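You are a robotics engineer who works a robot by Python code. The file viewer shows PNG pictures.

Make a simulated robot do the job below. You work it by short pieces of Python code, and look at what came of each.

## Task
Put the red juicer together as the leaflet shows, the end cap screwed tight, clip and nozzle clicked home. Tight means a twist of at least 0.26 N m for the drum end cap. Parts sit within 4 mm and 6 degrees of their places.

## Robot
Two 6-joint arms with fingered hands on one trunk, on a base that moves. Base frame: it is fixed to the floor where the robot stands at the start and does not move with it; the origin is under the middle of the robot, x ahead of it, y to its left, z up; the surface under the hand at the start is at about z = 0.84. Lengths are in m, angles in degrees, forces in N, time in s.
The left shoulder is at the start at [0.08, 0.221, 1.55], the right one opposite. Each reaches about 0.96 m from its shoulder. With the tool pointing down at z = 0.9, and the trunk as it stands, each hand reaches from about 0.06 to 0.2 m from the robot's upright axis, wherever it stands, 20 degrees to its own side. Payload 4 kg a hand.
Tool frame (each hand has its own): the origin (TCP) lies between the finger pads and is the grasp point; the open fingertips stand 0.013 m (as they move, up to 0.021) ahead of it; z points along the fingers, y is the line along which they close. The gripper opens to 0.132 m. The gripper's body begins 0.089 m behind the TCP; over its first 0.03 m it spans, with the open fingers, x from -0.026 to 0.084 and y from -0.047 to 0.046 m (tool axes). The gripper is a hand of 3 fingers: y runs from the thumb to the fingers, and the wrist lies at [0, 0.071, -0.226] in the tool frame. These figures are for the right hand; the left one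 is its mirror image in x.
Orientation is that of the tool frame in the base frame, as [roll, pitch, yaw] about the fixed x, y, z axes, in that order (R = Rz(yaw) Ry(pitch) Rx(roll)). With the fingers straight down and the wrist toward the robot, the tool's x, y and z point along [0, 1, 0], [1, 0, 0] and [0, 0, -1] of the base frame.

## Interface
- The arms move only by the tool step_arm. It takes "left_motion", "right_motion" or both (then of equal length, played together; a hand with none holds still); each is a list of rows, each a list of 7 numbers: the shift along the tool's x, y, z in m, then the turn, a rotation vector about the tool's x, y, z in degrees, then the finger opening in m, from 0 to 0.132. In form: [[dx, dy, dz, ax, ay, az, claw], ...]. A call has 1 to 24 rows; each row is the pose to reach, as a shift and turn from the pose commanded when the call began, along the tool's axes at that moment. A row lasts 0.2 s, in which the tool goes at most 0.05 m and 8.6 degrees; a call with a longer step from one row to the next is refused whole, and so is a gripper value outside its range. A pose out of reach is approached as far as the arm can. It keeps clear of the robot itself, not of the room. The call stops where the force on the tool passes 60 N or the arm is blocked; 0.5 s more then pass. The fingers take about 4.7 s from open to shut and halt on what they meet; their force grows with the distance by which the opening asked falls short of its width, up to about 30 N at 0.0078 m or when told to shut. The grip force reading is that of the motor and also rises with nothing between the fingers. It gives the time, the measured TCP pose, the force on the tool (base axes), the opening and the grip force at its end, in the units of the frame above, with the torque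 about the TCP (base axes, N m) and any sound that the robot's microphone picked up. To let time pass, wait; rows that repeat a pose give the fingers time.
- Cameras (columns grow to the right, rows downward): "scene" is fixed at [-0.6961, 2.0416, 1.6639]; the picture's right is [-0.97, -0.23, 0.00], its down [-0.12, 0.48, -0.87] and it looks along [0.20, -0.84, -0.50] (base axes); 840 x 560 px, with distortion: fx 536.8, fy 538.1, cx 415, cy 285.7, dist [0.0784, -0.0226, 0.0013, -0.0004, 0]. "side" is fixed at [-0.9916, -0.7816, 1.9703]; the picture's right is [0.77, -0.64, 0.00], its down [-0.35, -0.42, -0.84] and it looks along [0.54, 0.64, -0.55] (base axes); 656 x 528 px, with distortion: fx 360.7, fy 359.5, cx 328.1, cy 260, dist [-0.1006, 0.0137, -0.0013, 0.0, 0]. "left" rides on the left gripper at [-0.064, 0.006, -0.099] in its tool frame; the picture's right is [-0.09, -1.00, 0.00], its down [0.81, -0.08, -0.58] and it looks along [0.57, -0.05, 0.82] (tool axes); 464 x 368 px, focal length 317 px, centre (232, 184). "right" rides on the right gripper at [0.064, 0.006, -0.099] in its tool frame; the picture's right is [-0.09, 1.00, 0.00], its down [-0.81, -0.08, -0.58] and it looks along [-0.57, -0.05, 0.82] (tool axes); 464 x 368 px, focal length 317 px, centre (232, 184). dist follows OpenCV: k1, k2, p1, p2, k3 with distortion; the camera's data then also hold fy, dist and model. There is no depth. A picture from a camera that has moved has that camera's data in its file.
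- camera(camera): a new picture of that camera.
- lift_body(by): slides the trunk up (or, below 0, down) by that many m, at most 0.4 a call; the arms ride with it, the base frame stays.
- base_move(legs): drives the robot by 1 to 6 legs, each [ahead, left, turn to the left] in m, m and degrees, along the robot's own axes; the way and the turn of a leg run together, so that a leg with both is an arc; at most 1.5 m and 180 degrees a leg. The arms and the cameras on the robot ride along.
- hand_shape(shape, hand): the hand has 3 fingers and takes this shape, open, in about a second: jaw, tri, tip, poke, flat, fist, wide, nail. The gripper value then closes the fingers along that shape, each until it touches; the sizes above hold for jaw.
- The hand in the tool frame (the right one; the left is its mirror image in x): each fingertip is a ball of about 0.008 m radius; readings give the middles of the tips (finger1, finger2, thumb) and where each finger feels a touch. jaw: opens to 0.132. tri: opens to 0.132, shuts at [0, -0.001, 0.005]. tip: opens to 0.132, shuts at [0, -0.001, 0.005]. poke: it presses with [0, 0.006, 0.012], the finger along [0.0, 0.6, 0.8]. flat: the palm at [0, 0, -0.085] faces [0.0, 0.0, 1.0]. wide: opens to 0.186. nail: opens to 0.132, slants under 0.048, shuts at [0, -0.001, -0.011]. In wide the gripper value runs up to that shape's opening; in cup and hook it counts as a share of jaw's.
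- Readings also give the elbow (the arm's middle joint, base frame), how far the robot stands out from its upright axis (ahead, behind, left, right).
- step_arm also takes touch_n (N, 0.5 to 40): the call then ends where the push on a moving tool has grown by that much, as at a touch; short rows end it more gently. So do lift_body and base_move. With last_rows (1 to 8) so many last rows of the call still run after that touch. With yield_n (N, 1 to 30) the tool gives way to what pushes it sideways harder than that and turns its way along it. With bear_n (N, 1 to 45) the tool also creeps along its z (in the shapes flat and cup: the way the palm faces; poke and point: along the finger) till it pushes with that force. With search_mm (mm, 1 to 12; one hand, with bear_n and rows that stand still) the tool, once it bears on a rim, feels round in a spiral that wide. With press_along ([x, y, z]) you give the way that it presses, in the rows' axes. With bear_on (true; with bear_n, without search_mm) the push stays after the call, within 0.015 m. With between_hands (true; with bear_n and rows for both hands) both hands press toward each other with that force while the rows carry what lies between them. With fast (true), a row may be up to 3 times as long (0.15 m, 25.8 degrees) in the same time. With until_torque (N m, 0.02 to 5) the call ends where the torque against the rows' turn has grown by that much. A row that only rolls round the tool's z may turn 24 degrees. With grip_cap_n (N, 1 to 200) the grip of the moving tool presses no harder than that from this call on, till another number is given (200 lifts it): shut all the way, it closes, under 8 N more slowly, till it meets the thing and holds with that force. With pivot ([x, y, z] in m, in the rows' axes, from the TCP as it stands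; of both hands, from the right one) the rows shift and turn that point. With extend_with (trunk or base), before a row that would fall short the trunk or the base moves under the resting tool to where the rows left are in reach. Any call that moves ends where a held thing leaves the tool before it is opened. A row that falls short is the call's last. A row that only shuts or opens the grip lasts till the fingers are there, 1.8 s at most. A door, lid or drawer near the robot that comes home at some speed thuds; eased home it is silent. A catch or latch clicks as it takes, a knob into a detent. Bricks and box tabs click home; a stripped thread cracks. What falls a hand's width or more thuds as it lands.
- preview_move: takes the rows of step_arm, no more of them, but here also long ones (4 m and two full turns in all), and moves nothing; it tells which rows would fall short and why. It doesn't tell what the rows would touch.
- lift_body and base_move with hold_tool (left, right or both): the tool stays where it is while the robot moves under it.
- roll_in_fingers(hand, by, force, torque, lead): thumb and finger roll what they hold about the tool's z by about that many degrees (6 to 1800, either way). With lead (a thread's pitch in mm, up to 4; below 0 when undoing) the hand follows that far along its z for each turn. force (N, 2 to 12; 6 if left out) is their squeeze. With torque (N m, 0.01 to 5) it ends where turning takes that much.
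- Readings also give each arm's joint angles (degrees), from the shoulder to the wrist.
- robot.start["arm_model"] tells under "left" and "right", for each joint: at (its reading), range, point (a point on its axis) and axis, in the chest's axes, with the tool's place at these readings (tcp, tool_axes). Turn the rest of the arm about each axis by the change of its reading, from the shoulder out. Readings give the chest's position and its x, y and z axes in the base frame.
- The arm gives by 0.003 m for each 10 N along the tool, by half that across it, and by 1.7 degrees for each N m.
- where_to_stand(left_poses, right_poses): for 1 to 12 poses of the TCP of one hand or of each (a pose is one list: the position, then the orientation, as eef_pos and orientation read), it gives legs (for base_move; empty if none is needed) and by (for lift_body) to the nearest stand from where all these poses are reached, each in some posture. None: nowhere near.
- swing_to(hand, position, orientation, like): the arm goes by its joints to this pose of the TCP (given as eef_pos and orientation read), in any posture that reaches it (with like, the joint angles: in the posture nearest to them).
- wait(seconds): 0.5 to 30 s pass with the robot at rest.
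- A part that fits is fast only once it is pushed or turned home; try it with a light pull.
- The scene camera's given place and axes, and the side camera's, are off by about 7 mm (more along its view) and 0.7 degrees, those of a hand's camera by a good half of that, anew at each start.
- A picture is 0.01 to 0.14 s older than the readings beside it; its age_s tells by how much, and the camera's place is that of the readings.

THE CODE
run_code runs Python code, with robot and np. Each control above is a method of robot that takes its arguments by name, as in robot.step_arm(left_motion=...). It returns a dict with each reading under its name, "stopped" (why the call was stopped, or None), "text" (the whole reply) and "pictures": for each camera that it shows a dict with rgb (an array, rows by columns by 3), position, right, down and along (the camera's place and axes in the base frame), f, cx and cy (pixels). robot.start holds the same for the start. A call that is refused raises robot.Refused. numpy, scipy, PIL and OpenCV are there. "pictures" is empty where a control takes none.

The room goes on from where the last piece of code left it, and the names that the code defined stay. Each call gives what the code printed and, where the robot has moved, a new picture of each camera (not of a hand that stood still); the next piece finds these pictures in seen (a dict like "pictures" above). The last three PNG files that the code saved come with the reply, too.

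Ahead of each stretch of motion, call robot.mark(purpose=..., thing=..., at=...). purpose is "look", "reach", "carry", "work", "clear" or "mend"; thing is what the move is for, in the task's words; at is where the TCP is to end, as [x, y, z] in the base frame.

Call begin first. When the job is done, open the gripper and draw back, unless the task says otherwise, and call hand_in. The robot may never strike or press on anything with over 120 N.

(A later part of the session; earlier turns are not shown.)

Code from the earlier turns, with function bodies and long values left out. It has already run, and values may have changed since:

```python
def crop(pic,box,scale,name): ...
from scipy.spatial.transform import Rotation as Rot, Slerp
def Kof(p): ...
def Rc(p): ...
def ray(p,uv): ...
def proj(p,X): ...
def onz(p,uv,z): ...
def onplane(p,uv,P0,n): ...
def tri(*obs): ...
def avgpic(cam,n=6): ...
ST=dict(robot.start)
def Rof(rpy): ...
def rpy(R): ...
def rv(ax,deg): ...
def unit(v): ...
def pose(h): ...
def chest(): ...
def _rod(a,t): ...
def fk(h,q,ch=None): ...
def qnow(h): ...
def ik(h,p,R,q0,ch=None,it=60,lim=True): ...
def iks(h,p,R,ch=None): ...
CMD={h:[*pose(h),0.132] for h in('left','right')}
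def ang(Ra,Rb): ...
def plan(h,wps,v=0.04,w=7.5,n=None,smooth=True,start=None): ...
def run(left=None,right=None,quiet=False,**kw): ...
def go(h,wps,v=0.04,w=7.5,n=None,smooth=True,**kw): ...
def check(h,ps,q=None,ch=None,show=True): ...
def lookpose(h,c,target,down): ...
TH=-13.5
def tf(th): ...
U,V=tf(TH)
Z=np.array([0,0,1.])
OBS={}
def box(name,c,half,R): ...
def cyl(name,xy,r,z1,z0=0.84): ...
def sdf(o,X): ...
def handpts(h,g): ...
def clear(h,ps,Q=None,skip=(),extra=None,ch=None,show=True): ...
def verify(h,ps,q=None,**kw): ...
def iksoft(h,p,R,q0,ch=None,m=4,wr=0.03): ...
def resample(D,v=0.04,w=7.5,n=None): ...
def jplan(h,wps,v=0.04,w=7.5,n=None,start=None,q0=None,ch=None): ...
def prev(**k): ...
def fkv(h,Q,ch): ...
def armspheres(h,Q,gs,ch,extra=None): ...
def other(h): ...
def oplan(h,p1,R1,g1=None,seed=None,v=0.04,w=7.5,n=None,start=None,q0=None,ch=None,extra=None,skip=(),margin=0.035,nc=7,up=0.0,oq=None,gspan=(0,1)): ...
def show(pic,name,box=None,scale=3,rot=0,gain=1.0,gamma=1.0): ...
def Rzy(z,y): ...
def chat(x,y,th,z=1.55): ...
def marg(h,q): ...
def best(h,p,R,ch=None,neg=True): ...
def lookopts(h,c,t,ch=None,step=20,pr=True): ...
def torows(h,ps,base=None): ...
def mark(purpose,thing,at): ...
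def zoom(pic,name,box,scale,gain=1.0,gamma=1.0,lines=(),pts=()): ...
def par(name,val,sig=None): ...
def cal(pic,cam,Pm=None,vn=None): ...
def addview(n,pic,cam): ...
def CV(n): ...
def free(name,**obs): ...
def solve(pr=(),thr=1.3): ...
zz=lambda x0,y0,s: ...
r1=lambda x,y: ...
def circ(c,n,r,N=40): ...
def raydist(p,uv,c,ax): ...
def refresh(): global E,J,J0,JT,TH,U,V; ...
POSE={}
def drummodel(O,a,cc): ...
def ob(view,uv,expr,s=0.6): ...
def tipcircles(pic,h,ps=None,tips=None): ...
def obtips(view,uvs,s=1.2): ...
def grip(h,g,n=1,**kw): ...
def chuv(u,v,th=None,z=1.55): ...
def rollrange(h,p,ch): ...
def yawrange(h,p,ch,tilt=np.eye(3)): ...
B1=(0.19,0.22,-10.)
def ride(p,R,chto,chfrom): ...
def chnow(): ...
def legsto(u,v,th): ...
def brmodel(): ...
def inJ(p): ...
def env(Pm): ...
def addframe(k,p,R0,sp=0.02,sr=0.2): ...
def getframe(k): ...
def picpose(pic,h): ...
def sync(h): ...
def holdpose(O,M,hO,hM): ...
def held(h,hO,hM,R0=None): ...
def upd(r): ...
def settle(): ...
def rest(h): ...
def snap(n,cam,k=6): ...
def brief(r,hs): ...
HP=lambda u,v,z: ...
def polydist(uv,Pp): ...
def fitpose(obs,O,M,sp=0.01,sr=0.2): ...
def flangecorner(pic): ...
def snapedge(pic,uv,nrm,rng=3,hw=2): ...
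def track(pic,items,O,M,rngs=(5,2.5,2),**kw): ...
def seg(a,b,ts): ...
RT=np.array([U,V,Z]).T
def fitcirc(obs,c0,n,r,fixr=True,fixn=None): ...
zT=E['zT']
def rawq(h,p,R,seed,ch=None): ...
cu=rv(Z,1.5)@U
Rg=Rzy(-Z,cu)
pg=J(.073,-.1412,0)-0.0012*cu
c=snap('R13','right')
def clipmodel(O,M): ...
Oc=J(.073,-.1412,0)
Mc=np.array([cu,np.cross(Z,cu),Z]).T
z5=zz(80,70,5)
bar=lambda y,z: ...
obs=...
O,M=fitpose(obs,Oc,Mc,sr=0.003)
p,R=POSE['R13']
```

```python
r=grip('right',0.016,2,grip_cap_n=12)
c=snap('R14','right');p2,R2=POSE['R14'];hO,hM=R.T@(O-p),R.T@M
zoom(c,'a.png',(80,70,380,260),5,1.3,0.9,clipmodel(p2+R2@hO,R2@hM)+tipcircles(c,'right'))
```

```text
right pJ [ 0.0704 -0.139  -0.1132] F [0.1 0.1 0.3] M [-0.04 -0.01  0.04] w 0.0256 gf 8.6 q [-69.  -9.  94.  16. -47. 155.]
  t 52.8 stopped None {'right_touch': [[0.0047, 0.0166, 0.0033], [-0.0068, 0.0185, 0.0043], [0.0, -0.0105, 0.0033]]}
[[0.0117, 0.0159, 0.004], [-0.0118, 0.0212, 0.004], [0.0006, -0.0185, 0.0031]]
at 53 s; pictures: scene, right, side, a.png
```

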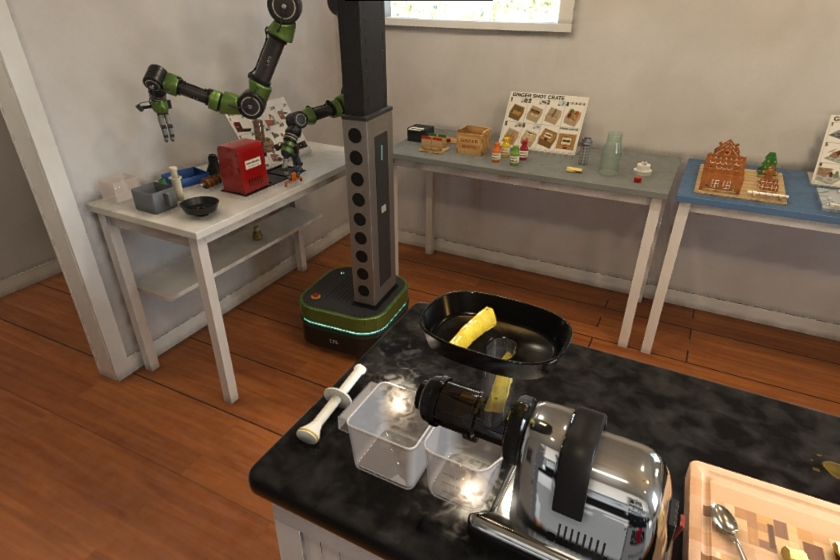

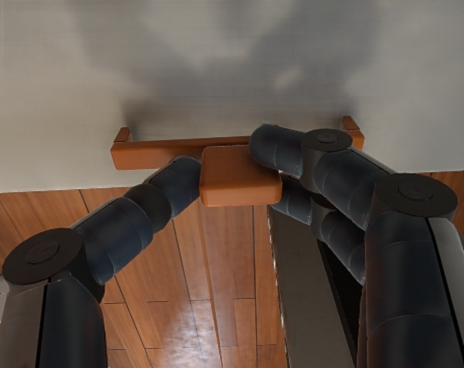

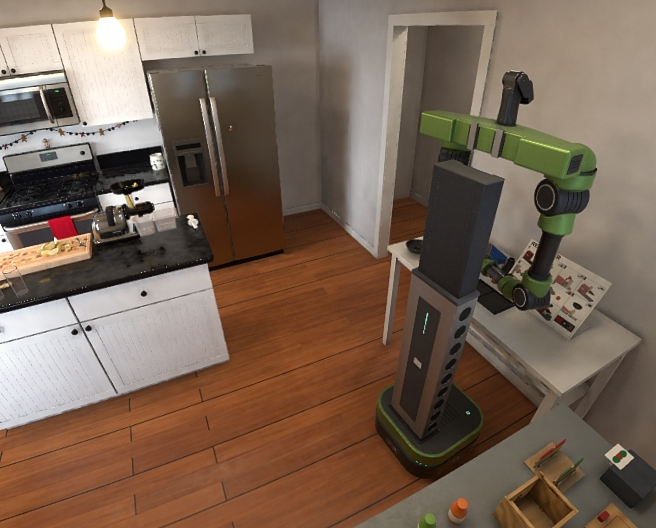

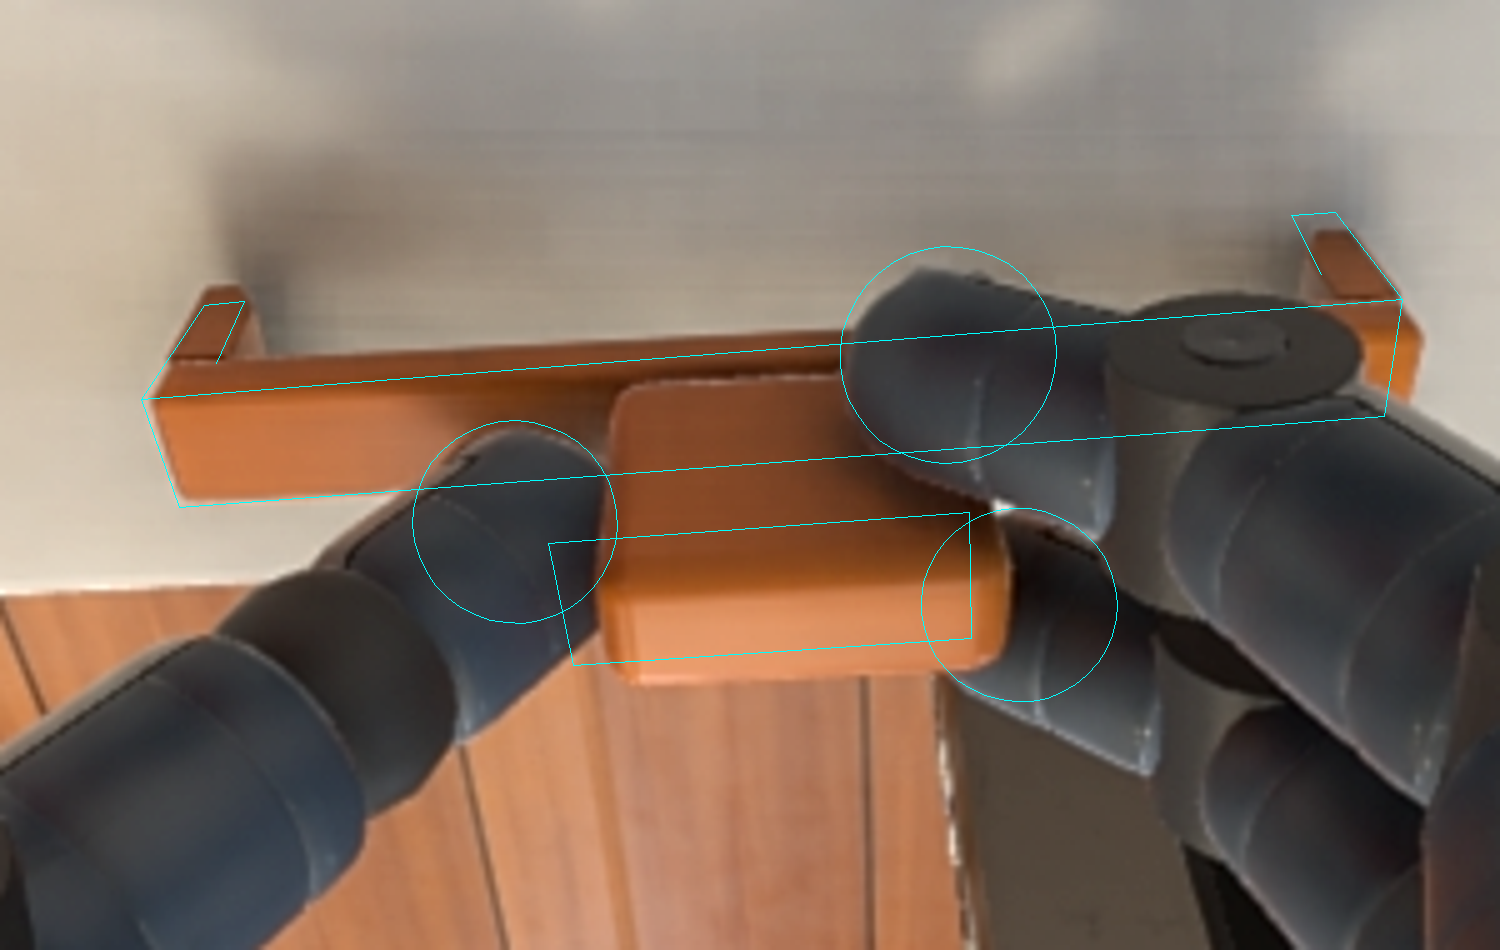

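```python
HC=np.array([[0,y,.028,.011] for y in(-.05,-.025,0,.025,.05)]);OBS.pop('clip',None)
x_,y_,t_=ST['robot x, y, heading']
def setcolumn(ch=None):
    ch=ch or chnow();box('column',np.r_[(ch[0]+ch[1]@[-.11,0,0])[:2],0.9],[.10,.085,.7],ch[1])
setcolumn()
p,R,g=CMD['right']
pa=[(p+d*Z,R,g) for d in(.006,.02)];Q=verify('right',pa)
Rp=Rzy(-Z,-V);pp=J(.0075,0,.105)
pb=oplan('right',pp,Rp,seed=[-65,16,99,-37,-97,-121],start=pa[-1],q0=Q[-1],extra=HC,margin=.035,nc=8,v=.035,w=7.5)
for p,R,g in pb[::3]: print(inJ(p),RT.T@R[:,2])
```

```text
rows 2 maxerr 0.0001 at 0 qmin [-69. -10.  96.  15. -51. 155.] qmax [-69.  -9.  98.  16. -49. 156.] end [-69. -10.  98.  15. -51. 156.] maxstep 3.0
clear {'table': (0.034, 0, 'fing'), 'bracket': (0.049, 0, 'body'), 'drum': (0.024, 0, 'body'), 'chute': (0.039, 1, 'body')}
rows 40 maxerr 0.0001 at 0 qmin [ -83.   -9.   99.  -38. -109. -122.] qmax [-57.  17. 138.  15. -53. 154.] end [ -65.   17.  100.  -38.  -99. -122.] maxstep 10.0
clear {'table': (0.029, 0, 'held'), 'motor': (0.019, 39, 'held'), 'bracket': (0.026, 39, 'held'), 'drum': (0.027, 0, 'body'), 'chute': (0.004, 39, 'fing'), 'column': (0.048, 14, 'fore')}
  other arm 0.029
[ 0.0717 -0.1407 -0.0852] [ 0.009   0.03   -0.9995]
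[ 0.0712 -0.1374 -0.0436] [ 0.0248  0.2245 -0.9742]
[ 0.0702 -0.1338  0.0007] [-0.0277  0.4147 -0.9096]
[ 0.0692 -0.1297  0.0452] [-0.1299  0.5636 -0.8158]
[ 0.0672 -0.1229  0.0901] [-0.2682  0.653  -0.7083]
[ 0.0618 -0.1088  0.1345] [-0.4358  0.6689 -0.6022]
[ 0.0539 -0.0836  0.1761] [-0.6094  0.6107 -0.5055]
[ 0.0476 -0.0542  0.2063] [-0.7394  0.4988 -0.4522]
[ 0.0411 -0.0254  0.2161] [-0.7926  0.3621 -0.4905]
[0.0323 0.0002 0.2066] [-0.7561  0.2226 -0.6154]
[0.0229 0.0149 0.1862] [-0.6326  0.0943 -0.7687]
[0.0131 0.0129 0.1601] [-0.4392 -0.0014 -0.8984]
[0.0069 0.0038 0.1303] [-0.1983 -0.0324 -0.9796]
[ 0.0075 -0.      0.105 ] [ 0.  0. -1.]
at 53 s; pictures: none, as the robot has not moved
```

```python
print(inJ(ST['left_elbow']))
box('lelbow',ST['left_elbow'],[.08,.08,.08],RT)
pb=oplan('right',pp,Rp,seed=[-65,16,99,-37,-97,-121],start=pa[-1],q0=Q[-1],extra=HC,margin=.035,nc=8,v=.035,w=7.5);del OBS['lelbow']
for p,R,g in pb[::5]: print(inJ(p),RT.T@R[:,2])
mark('carry','clip',pp)
r=run(right=pa+pb[:1]);print(r['right_fingertips'])
def orange(pic): a=pic['rgb'].astype(int);return (a[...,0]>1.6*a[...,1])&(a[...,1]>1.3*a[...,2])&(a[...,0]>60)
```

```text
[-0.092  -0.1215  0.2223]
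rows 40 maxerr 0.0000 at 16 qmin [ -79.  -10.  100.  -38. -109. -122.] qmax [-56.  17. 139.  15. -53. 154.] end [ -65.   17.  100.  -38.  -99. -122.] maxstep 10.0
clear {'table': (0.031, 0, 'held'), 'motor': (0.019, 39, 'held'), 'bracket': (0.026, 39, 'held'), 'drum': (0.026, 0, 'body'), 'chute': (0.004, 39, 'fing'), 'lelbow': (-0.026, 39, 'wrist')}
  other arm 0.029
[ 0.0724 -0.1398 -0.0834] [ 0.0087  0.0317 -0.9995]
[ 0.0798 -0.1256  0.0063] [ 0.0095  0.3746 -0.9271]
[ 0.0839 -0.1063  0.0977] [-0.1671  0.6355 -0.7538]
[ 0.0757 -0.0764  0.1741] [-0.4528  0.6954 -0.5581]
[ 0.0551 -0.0296  0.2154] [-0.7035  0.5597 -0.4379]
[0.0325 0.0054 0.2117] [-0.7826  0.3148 -0.537 ]
[0.0126 0.0171 0.1813] [-0.627   0.0763 -0.7753]
[0.0048 0.007  0.1371] [-0.2746 -0.0349 -0.9609]
right pJ [ 0.0734 -0.1383 -0.0835] F [-0.   0.2 -0.3] M [-0.    0.02  0.  ] w 0.0248 gf 8.3 q [-69. -10. 100.  15. -53. 154.]
  t 53.9 stopped None {'right_touch': [[0.0057, 0.0167, 0.0031], [-0.0056, 0.0192, 0.0047], [0.0006, -0.0109, 0.0034]]}
[[0.0117, 0.0159, 0.004], [-0.0116, 0.0223, 0.0053], [-0.0005, -0.0179, 0.0023]]
at 54 s; pictures: scene, right, side
```

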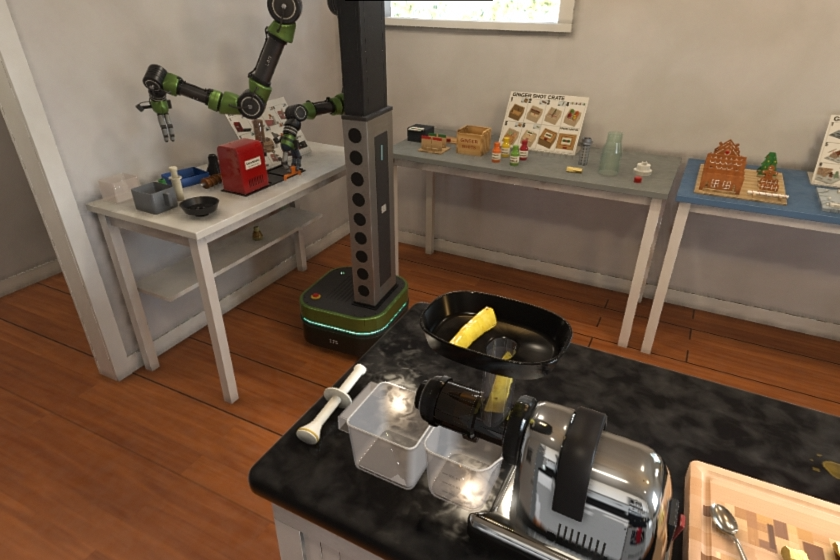

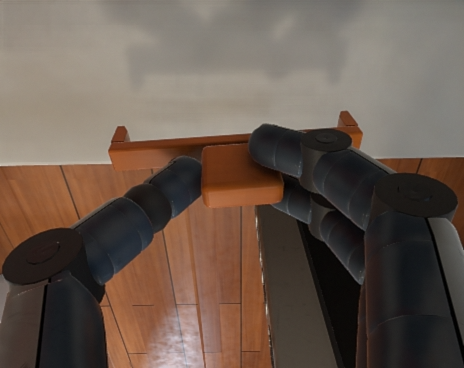

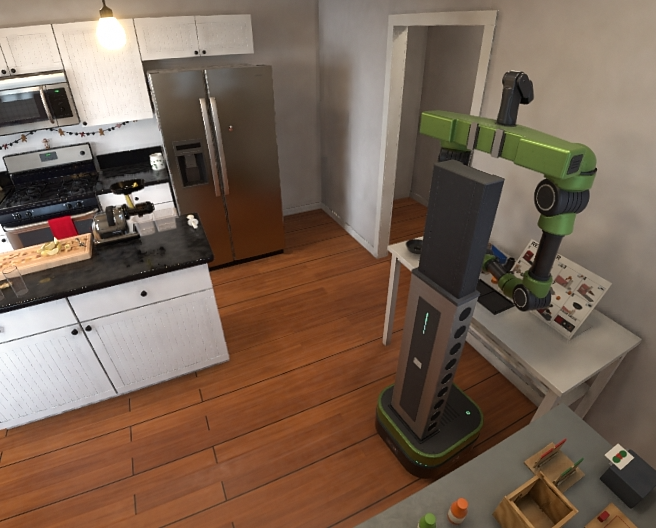

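```python
ql=ik('left',CMD['left'][0],CMD['left'][1],qnow('left'))[0]+[20,0,0,0,0,0];a_=fk('left',ql);print(inJ(a_[0]),inJ(a_[2][2]))
pL=jplan('left',[(None,None,None,ql)],n=14);verify('left',pL)
pb=oplan('right',pp,Rp,seed=[-65,16,99,-37,-97,-121],extra=HC,margin=.035,nc=8,v=.035,w=7.5,oq=ql)
def okrows(h,ps,base=None):
    rw=np.array([[0]*7]+torows(h,ps,base));d=np.diff(rw,axis=0);return np.linalg.norm(d[:,:3],axis=1).max().round(3),np.linalg.norm(d[:,3:6],axis=1).max().round(1)
print(len(pb),okrows('right',pb[:20]),okrows('right',pb[20:],pb[19]))
print(robot.preview_move(right_motion=torows('right',pb[:20]),left_motion=torows('left',pL+[pL[-1]]*6))['text'])
r=run(right=pb,left=pL);print(r['right_fingertips'])
c=snap('R15','right')
zoom(c,'a.png',(70,40,400,260),4.5,1.5,0.8,brmodel()[:3])
```

```text
[-0.3942  0.097   0.0857] [-0.1366 -0.1655  0.2209]
rows 14 maxerr 0.0001 at 0 qmin [ 31.  22.  90.  36. -92. 122.] qmax [ 50.  22.  90.  36. -92. 122.] end [ 50.  22.  90.  36. -92. 122.] maxstep 2.0
clear {}
rows 39 maxerr 0.0000 at 19 qmin [ -81.   -9.  100.  -38. -109. -122.] qmax [-64.  17. 125.  14. -55. 152.] end [ -65.   17.  100.  -38.  -99. -122.] maxstep 9.0
clear {'table': (0.036, 0, 'held'), 'motor': (0.019, 38, 'held'), 'bracket': (0.026, 38, 'held'), 'drum': (0.029, 0, 'body'), 'chute': (0.004, 38, 'fing')}
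  other arm 0.049
39 (np.float64(0.013), np.float64(7.4)) (np.float64(0.01), np.float64(7.5))
every row is in reach
left fingertips at the last pose, as now bent (base frame): [[0.696, 0.292, 1.075], [0.686, 0.27, 1.075], [0.77, 0.244, 1.076]]
right fingertips at the last pose, as now bent (base frame): [[0.451, -0.067, 1.138], [0.469, -0.082, 1.141], [0.441, -0.089, 1.111]]
left pJ [-0.3926  0.0998  0.0854] F [-0.1  1.  -0.8] M [ 0.01 -0.02 -0.02] w 0.0694 gf 0.1 q [ 50.  21.  91.  36. -92. 122.]
right pJ [0.0062 0.0022 0.1054] F [-0.2  0.1  0. ] M [ 0.02  0.   -0.01] w 0.0242 gf 8.7 q [ -66.   16.  101.  -38.  -99. -122.]
  t 62.7 stopped None {'right_touch': [[0.0055, 0.0147, 0.0031], [-0.0062, 0.0195, 0.0045], [0.0008, -0.0111, 0.0031]]}
[[0.0119, 0.0134, 0.003], [-0.0117, 0.0223, 0.0052], [-0.0005, -0.0179, 0.0023]]
at 63 s; pictures: scene, right, left, side, a.png
```

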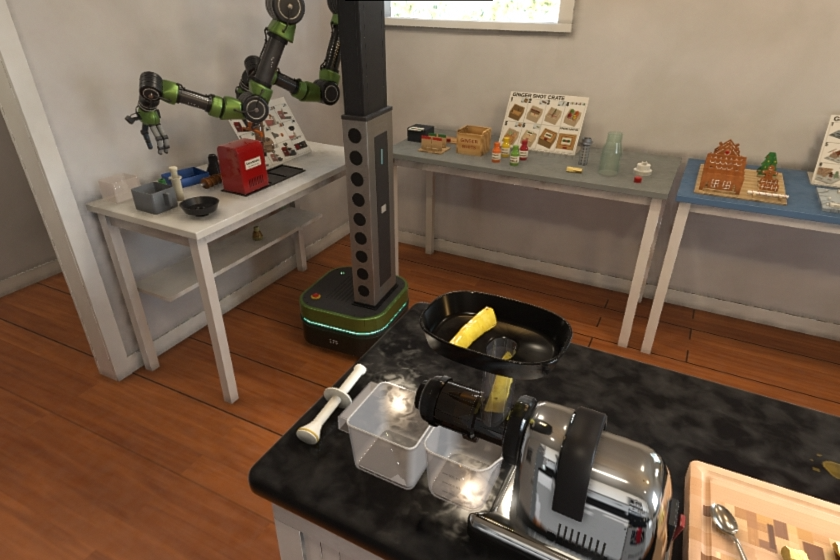

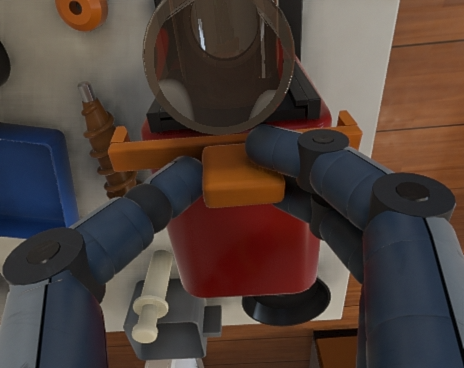

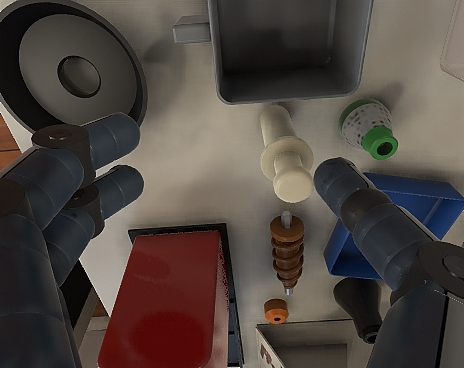

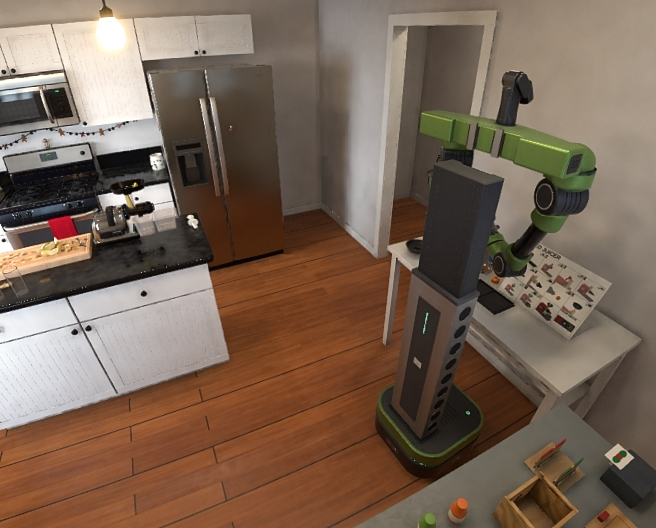

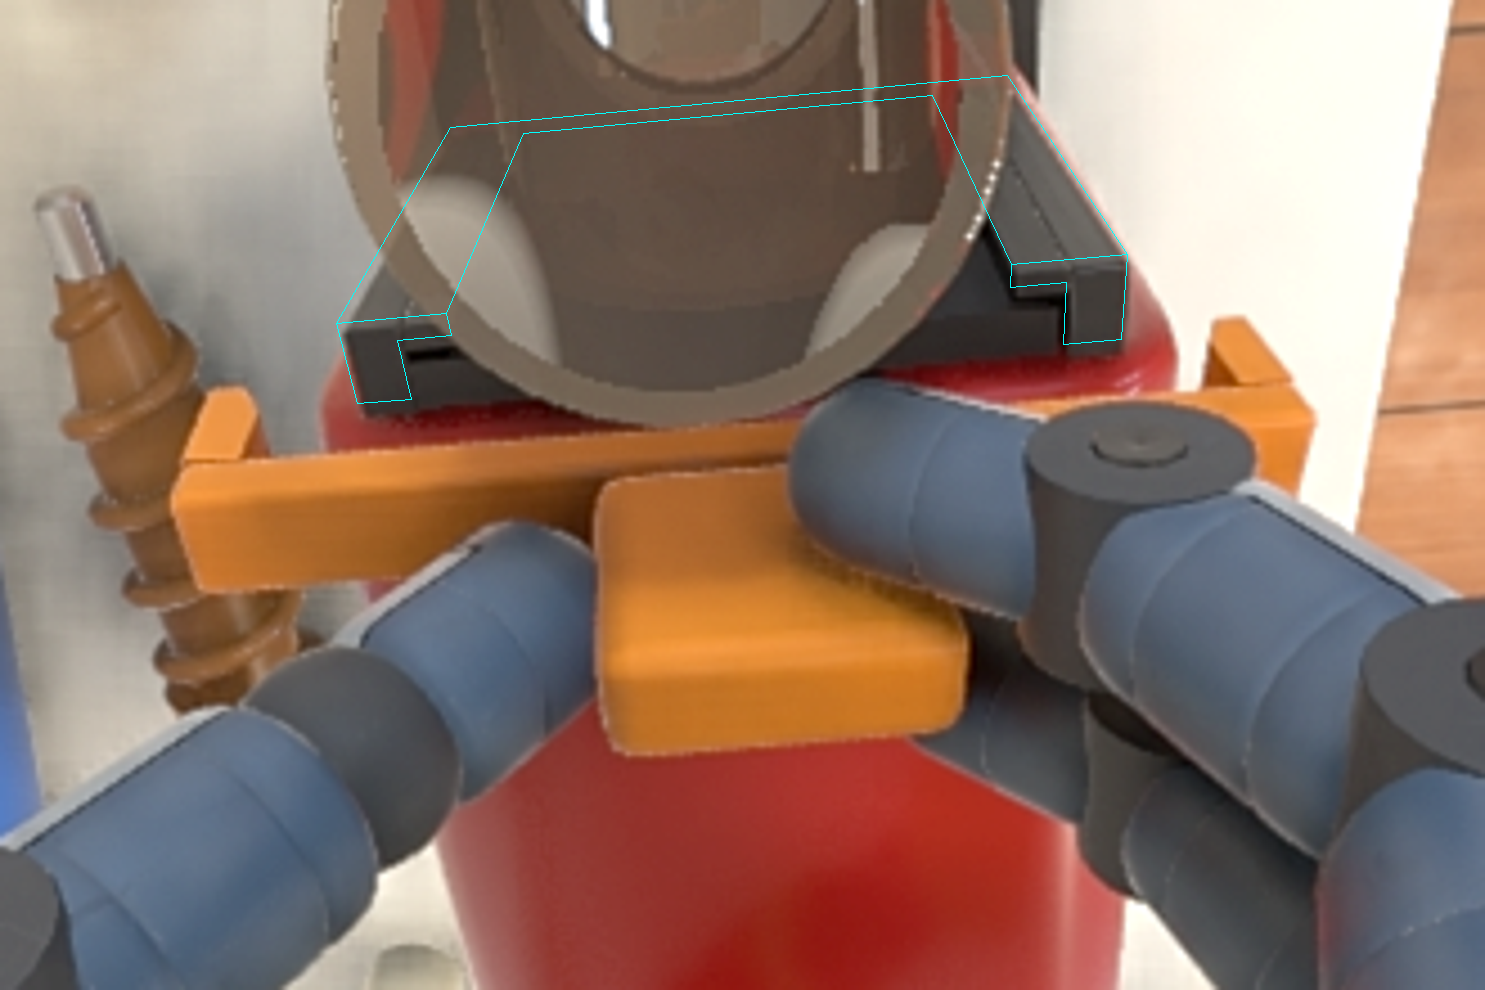

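```python
snap('L6','left')
z45=zz(70,40,4.5);p,R=POSE['R15']
ct=.0056;cl_=.0538
obs=[(c,z45(169,502),[-cl_,ct,.019]),(c,z45(199,595),[-cl_,-ct,.019]),(c,z45(1317,414),[cl_,ct,.019]),(c,z45(207,391),[-cl_,ct,0]),(c,z45(246,387),[-.050,ct,0]),(c,z45(1211,319),[.050,ct,0]),(c,z45(1246,316),[cl_,ct,0]),(c,z45(400,581),bar(-ct,.019)),(c,z45(500,442),bar(ct,.0139)),(c,z45(1150,394),bar(ct,.0139)),(c,z45(650,755),bar(-ct,.0469)),(c,z45(920,738),bar(-ct,.0469)),(c,z45(597,650),[[-.0142,ct,.02],[-.0142,ct,.06]]),(c,z45(968,630),[[.0142,ct,.02],[.0142,ct,.06]])]
O,M=fitpose(obs,p+R@hO,R@hM);hO,hM=R.T@(O-p),R.T@M
g=E;obs=[(c,z45(340,325),[g['dt'],g['wo'],g['zt']]),(c,z45(1126,256),[g['dt'],-g['wo'],g['zt']]),(c,z45(1121,352),[0,-g['wo'],g['zt']]),(c,z45(362,417),[0,g['wo'],g['zt']]),(c,z45(1010,267),[g['dt'],-g['wl'],g['zt']]),(c,z45(1030,113),[[g['dt'],-g['wo'],g['zt']],[g['dt'],-g['wo'],-.1]])]
Ob,Mb=fitpose(obs,J0,RT,sp=.0015,sr=.003)
Mt=np.array([-Mb[:,1],Mb[:,0],Mb[:,2]]).T
print('bracket',inJ(Ob),'clip rel',Mb.T@(O-Ob),'rot',np.degrees(RT.T@Rot.from_matrix(M@Mt.T).as_rotvec()),hO)
print('chute',[(inJ(x[0]),x[1:]) for x in [fitcirc([(c,z45(*uv)) for uv in pts],J(.049,0,.1135),Z,.02,False,True) for pts in([(330,60),(350,190),(450,345),(680,427),(900,335),(990,200),(1007,60)],[(376,80),(405,215),(500,333),(680,390),(880,305),(955,150)])]])
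zoom(c,'a.png',(70,40,400,260),4,1.5,0.8,clipmodel(O,M))
```

```text
fit res [1.2 0.4 0.9 0.5 0.7 0.2 0.3 0.6 0.2 0.1 0.9 0.3 1.  1. ]
fit res [1.2 1.  1.6 1.6 0.9 0.1]
bracket [-0.0009 -0.0001 -0.0003] clip rel [ 0.0103 -0.0008  0.0683] rot [ 4.1696 -5.367  -2.8529] [0.0025 0.0018 0.0367]
chute [(array([ 0.0502, -0.    ,  0.1135]), (np.float64(0.021295228889249607), np.float64(0.6))), (array([ 0.0501, -0.    ,  0.1135]), (np.float64(0.01839222092967505), np.float64(0.4)))]
at 63 s; pictures: a.png
```

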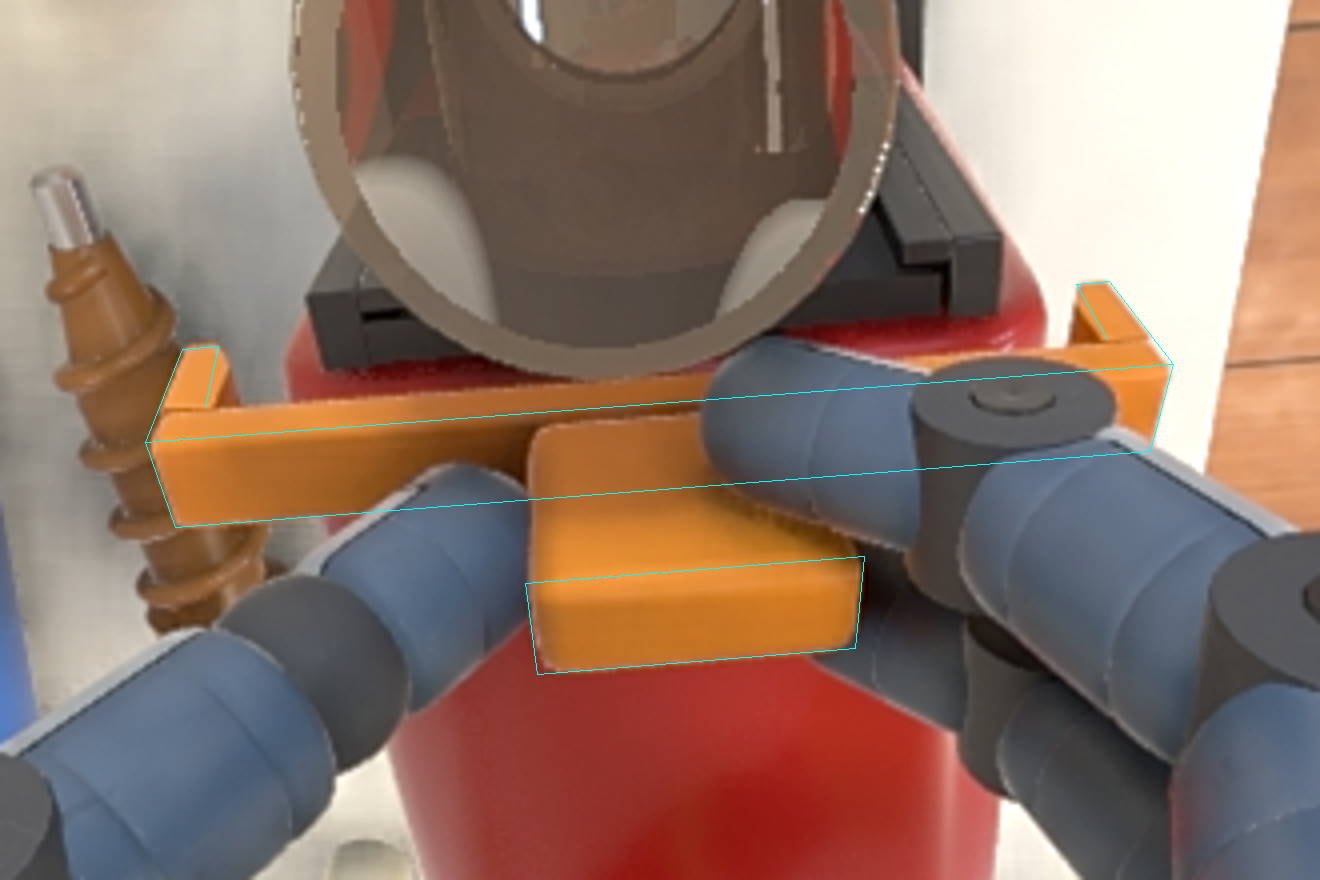

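```python
sync('right');Mt=np.array([-V,U,Z]).T;HP=lambda u,v,z:holdpose(J(u,v,z),Mt,hO,hM)
mark('carry','clip',HP(.0058,0,.025)[0])
r=go('right',[HP(.0068,0,.050)],n=5,touch_n=3)
c=snap('R16','right');held('right',hO,hM,Mt);p,R=POSE['R16']
zoom(c,'a.png',(90,80,380,230),5.5,1.5,0.8,clipmodel(p+R@hO,R@hM)[2:]+brmodel()[:2])
```

```text
right pJ [0.007  0.0054 0.0875] F [-0.7  1.5 -0.5] M [-0.03 -0.03 -0.01] w 0.0242 gf 8.2 q [ -62.   13.  103.  -29.  -93. -122.]
  t 64.2 stopped None {'right_touch': [[0.0052, 0.0153, 0.0029], [-0.0059, 0.0187, 0.0048], [0.0004, -0.0107, 0.0028]]}
held at [0.0079 0.001  0.0514] rot [-0.06  0.25  0.08] F [-0.7  1.5 -0.5] M [-0.03 -0.03 -0.01]
at 64 s; pictures: scene, right, side, a.png
```

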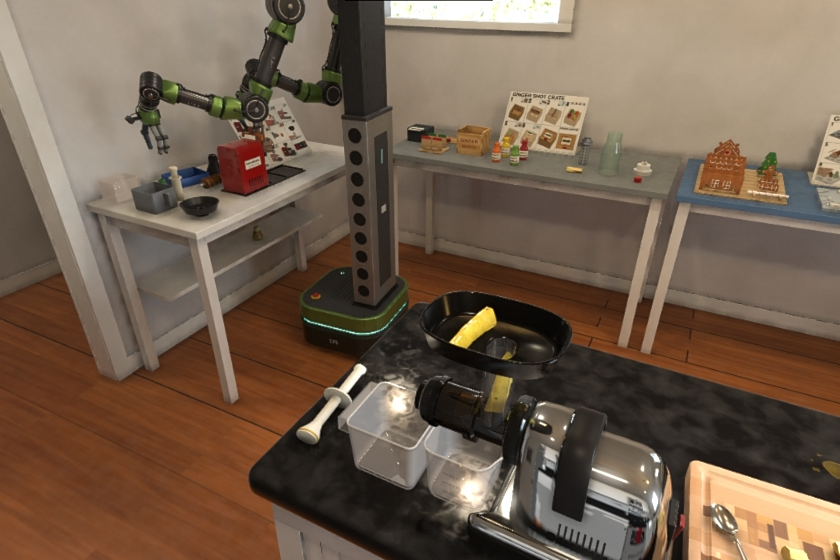

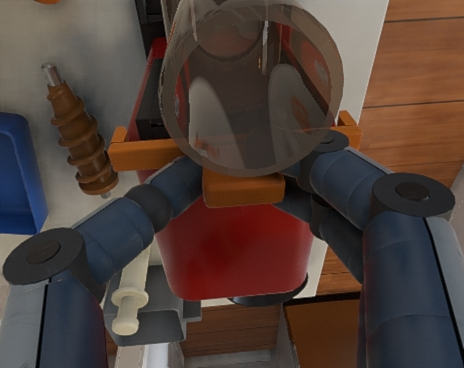

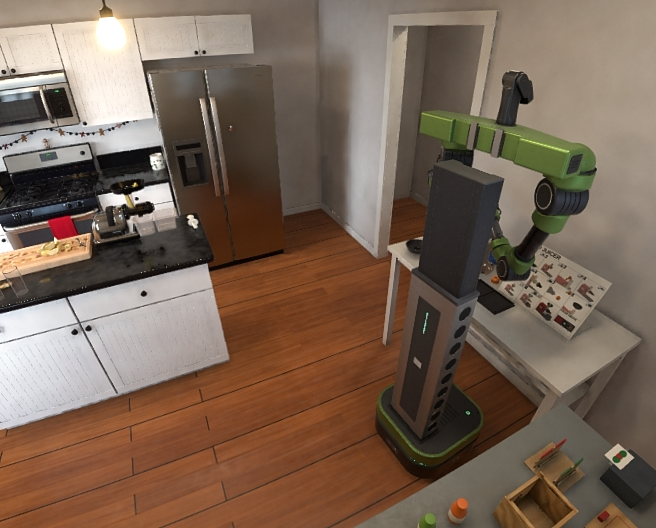

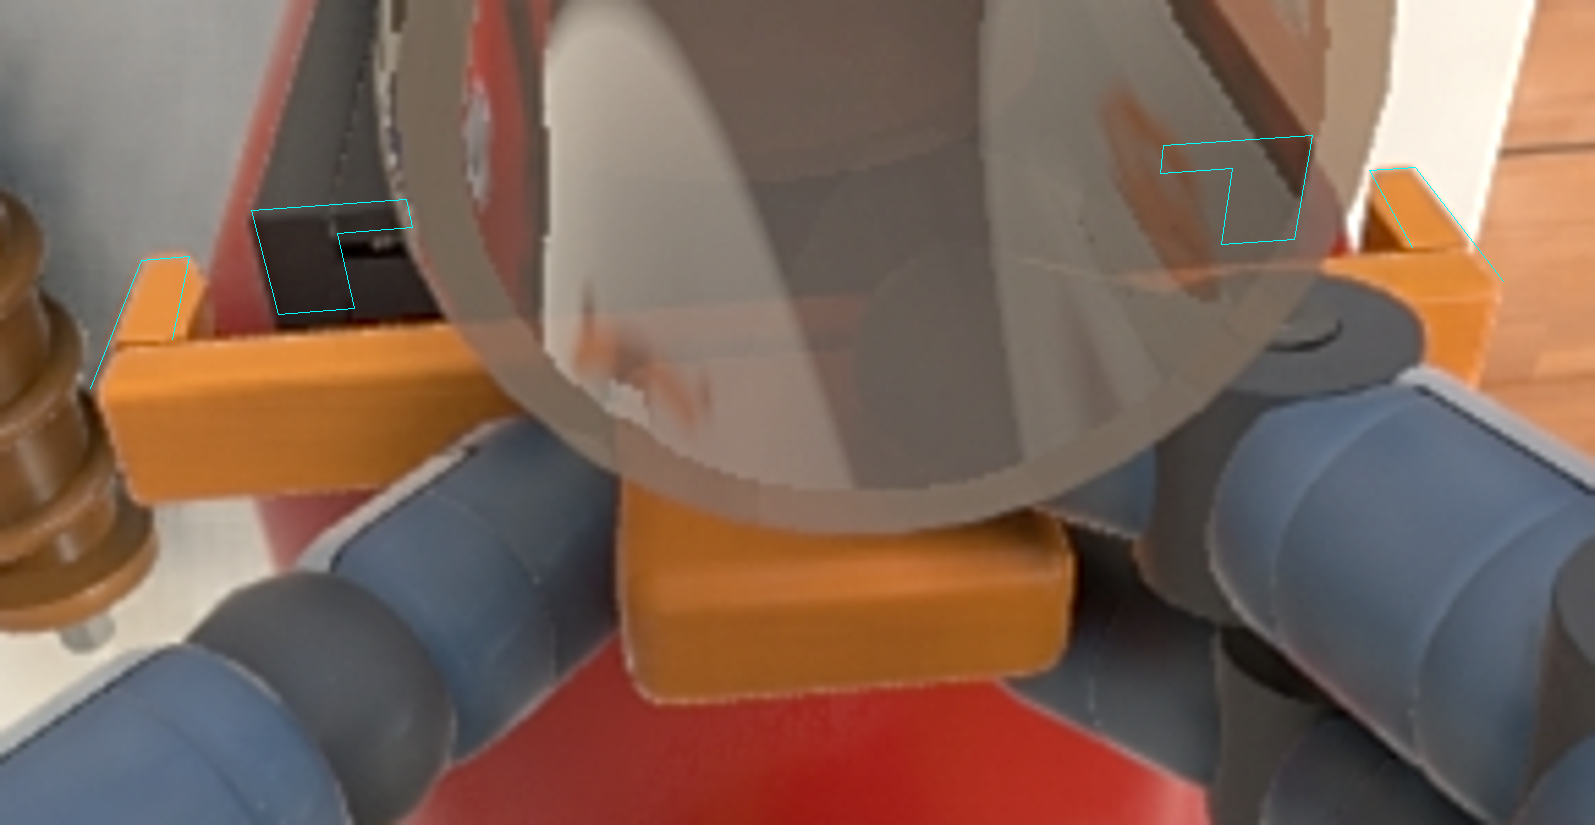

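```python
sync('right')
pa=plan('right',[HP(.0060,0,.043),HP(.0056,0,.023)],v=0.0025,smooth=False)
r=run(right=pa,touch_n=3);print([l for l in r['text'].split('\n') if 'sound' in l or 'heard' in l])
c=snap('R17','right');held('right',hO,hM,Mt);p,R=POSE['R17']
zoom(c,'a.png',(90,80,380,230),5.5,1.5,0.8,clipmodel(p+R@hO,R@hM)[2:]+brmodel()[:2])
```

```text
right pJ [0.0065 0.0046 0.0678] F [ 1.2  0.7 -1.4] M [ 0.04  0.01 -0.02] w 0.0227 gf 10.8 q [ -62.   13.  100.  -30.  -91. -120.]
  t 66.8 stopped stopped in row 11 (right hand): the force on the tool changed by as much as was asked; the commanded pose now lies on the row's line, as far along as the tool got {'right_touch': [[0.0065, 0.0133, 0.004], [-0.0069, 0.0187, 0.0048], [0.0, -0.0105, 0.0026]], 'heard': 'snap'}
['heard: snap']
held at [ 0.0066 -0.0003  0.0307] rot [ 0.09 -0.31  0.04] F [ 1.2  0.7 -1.4] M [ 0.04  0.01 -0.02]
at 67 s; pictures: scene, right, side, a.png
```

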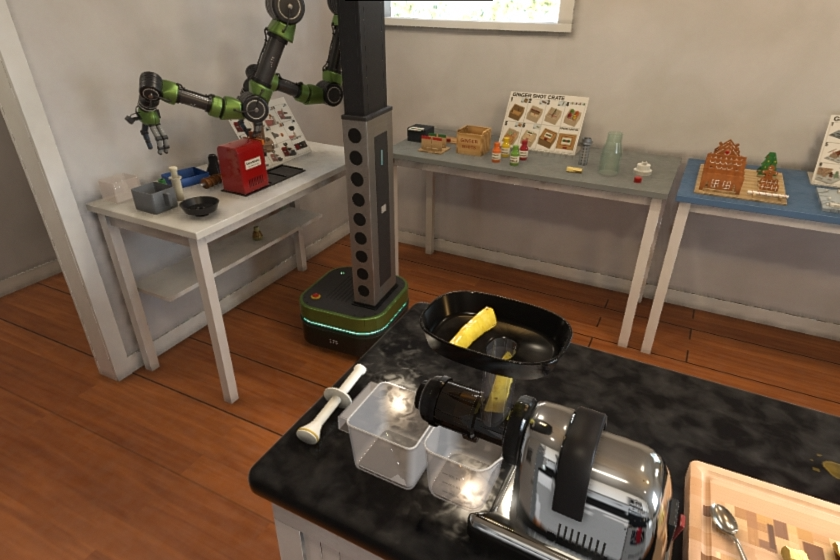

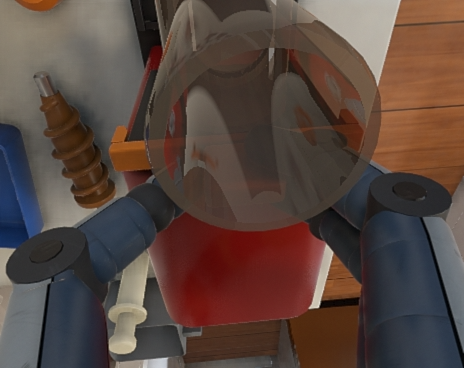

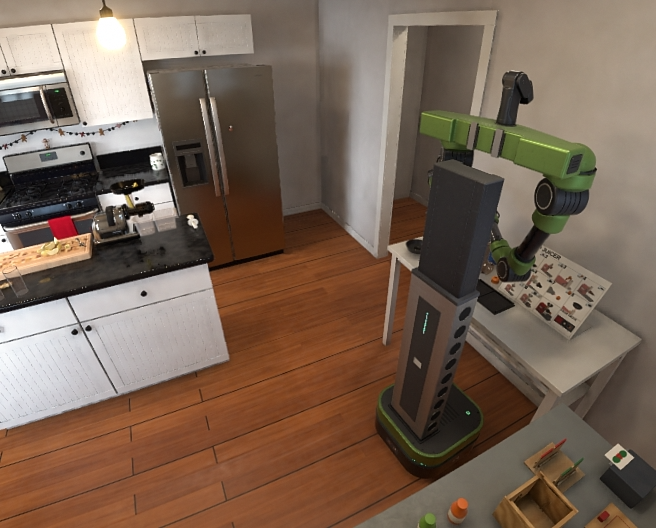

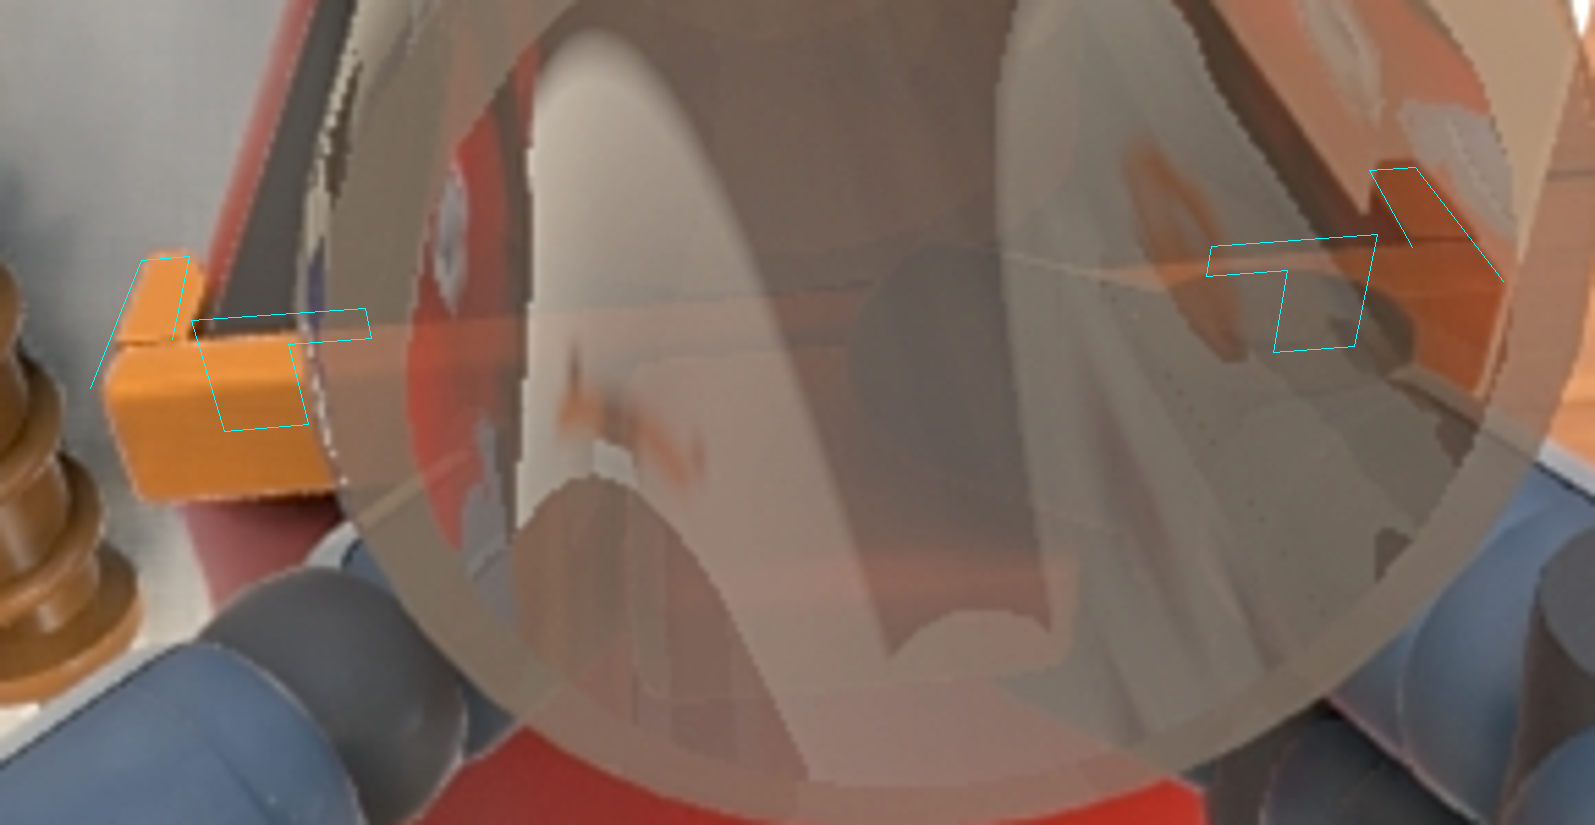

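```python
def push(h,d,n,touch,hold=0,**kw):
    p,R,g=CMD[h];ps=[(p+np.array(d)*(i+1)/n,R,g) for i in range(n)];r=run(**{h:ps+[ps[-1]]*hold},touch_n=touch,**kw);return r
mark('work','clip',CMD['right'][0]-0.003*Z)
r=push('right',-0.006*Z,8,7);held('right',hO,hM,Mt)
r=push('right',0.008*Z,10,9);held('right',hO,hM,Mt)
c=snap('R18','right');p,R=POSE['R18']
zoom(c,'a.png',(90,80,380,230),5.5,1.5,0.8,clipmodel(p+R@hO,R@hM)[2:]+brmodel()[:2])
```

```text
right pJ [0.0075 0.0056 0.0663] F [ 2.8  0.3 -0.6] M [ 0.03 -0.03 -0.05] w 0.0222 gf 11.6 q [ -62.   13.  100.  -30.  -91. -120.]
  t 68.9 stopped stopped in row 8 (right hand): the force on the tool changed by as much as was asked; the commanded pose now lies on the row's line, as far along as the tool got {'right_touch': [[0.0057, 0.0139, 0.0056], [-0.006, 0.0199, 0.0029], [0.0001, -0.0097, 0.003]]}
held at [0.006  0.0006 0.0303] rot [ 0.07 -0.38 -0.05] F [ 2.8  0.3 -0.6] M [ 0.03 -0.03 -0.05]
right pJ [0.0058 0.0071 0.0679] F [ 0.7 -0.7 -0.5] M [ 0.   -0.04 -0.04] w 0.0216 gf 12.0 q [ -62.   13.  100.  -30.  -91. -121.]
  t 71.0 stopped stopped in row 8 (right hand): the force on the tool changed by as much as was asked; the commanded pose now lies on the row's line, as far along as the tool got {'right_touch': [[0.006, 0.0152, 0.004], [-0.0067, 0.0189, 0.001], [0.0003, -0.0087, 0.0028]], 'heard': 'pop'}
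held at [0.0071 0.0007 0.0322] rot [ 0.18 -0.32 -0.02] F [ 0.7 -0.7 -0.5] M [ 0.   -0.04 -0.04]
at 71 s; pictures: scene, side, a.png
```

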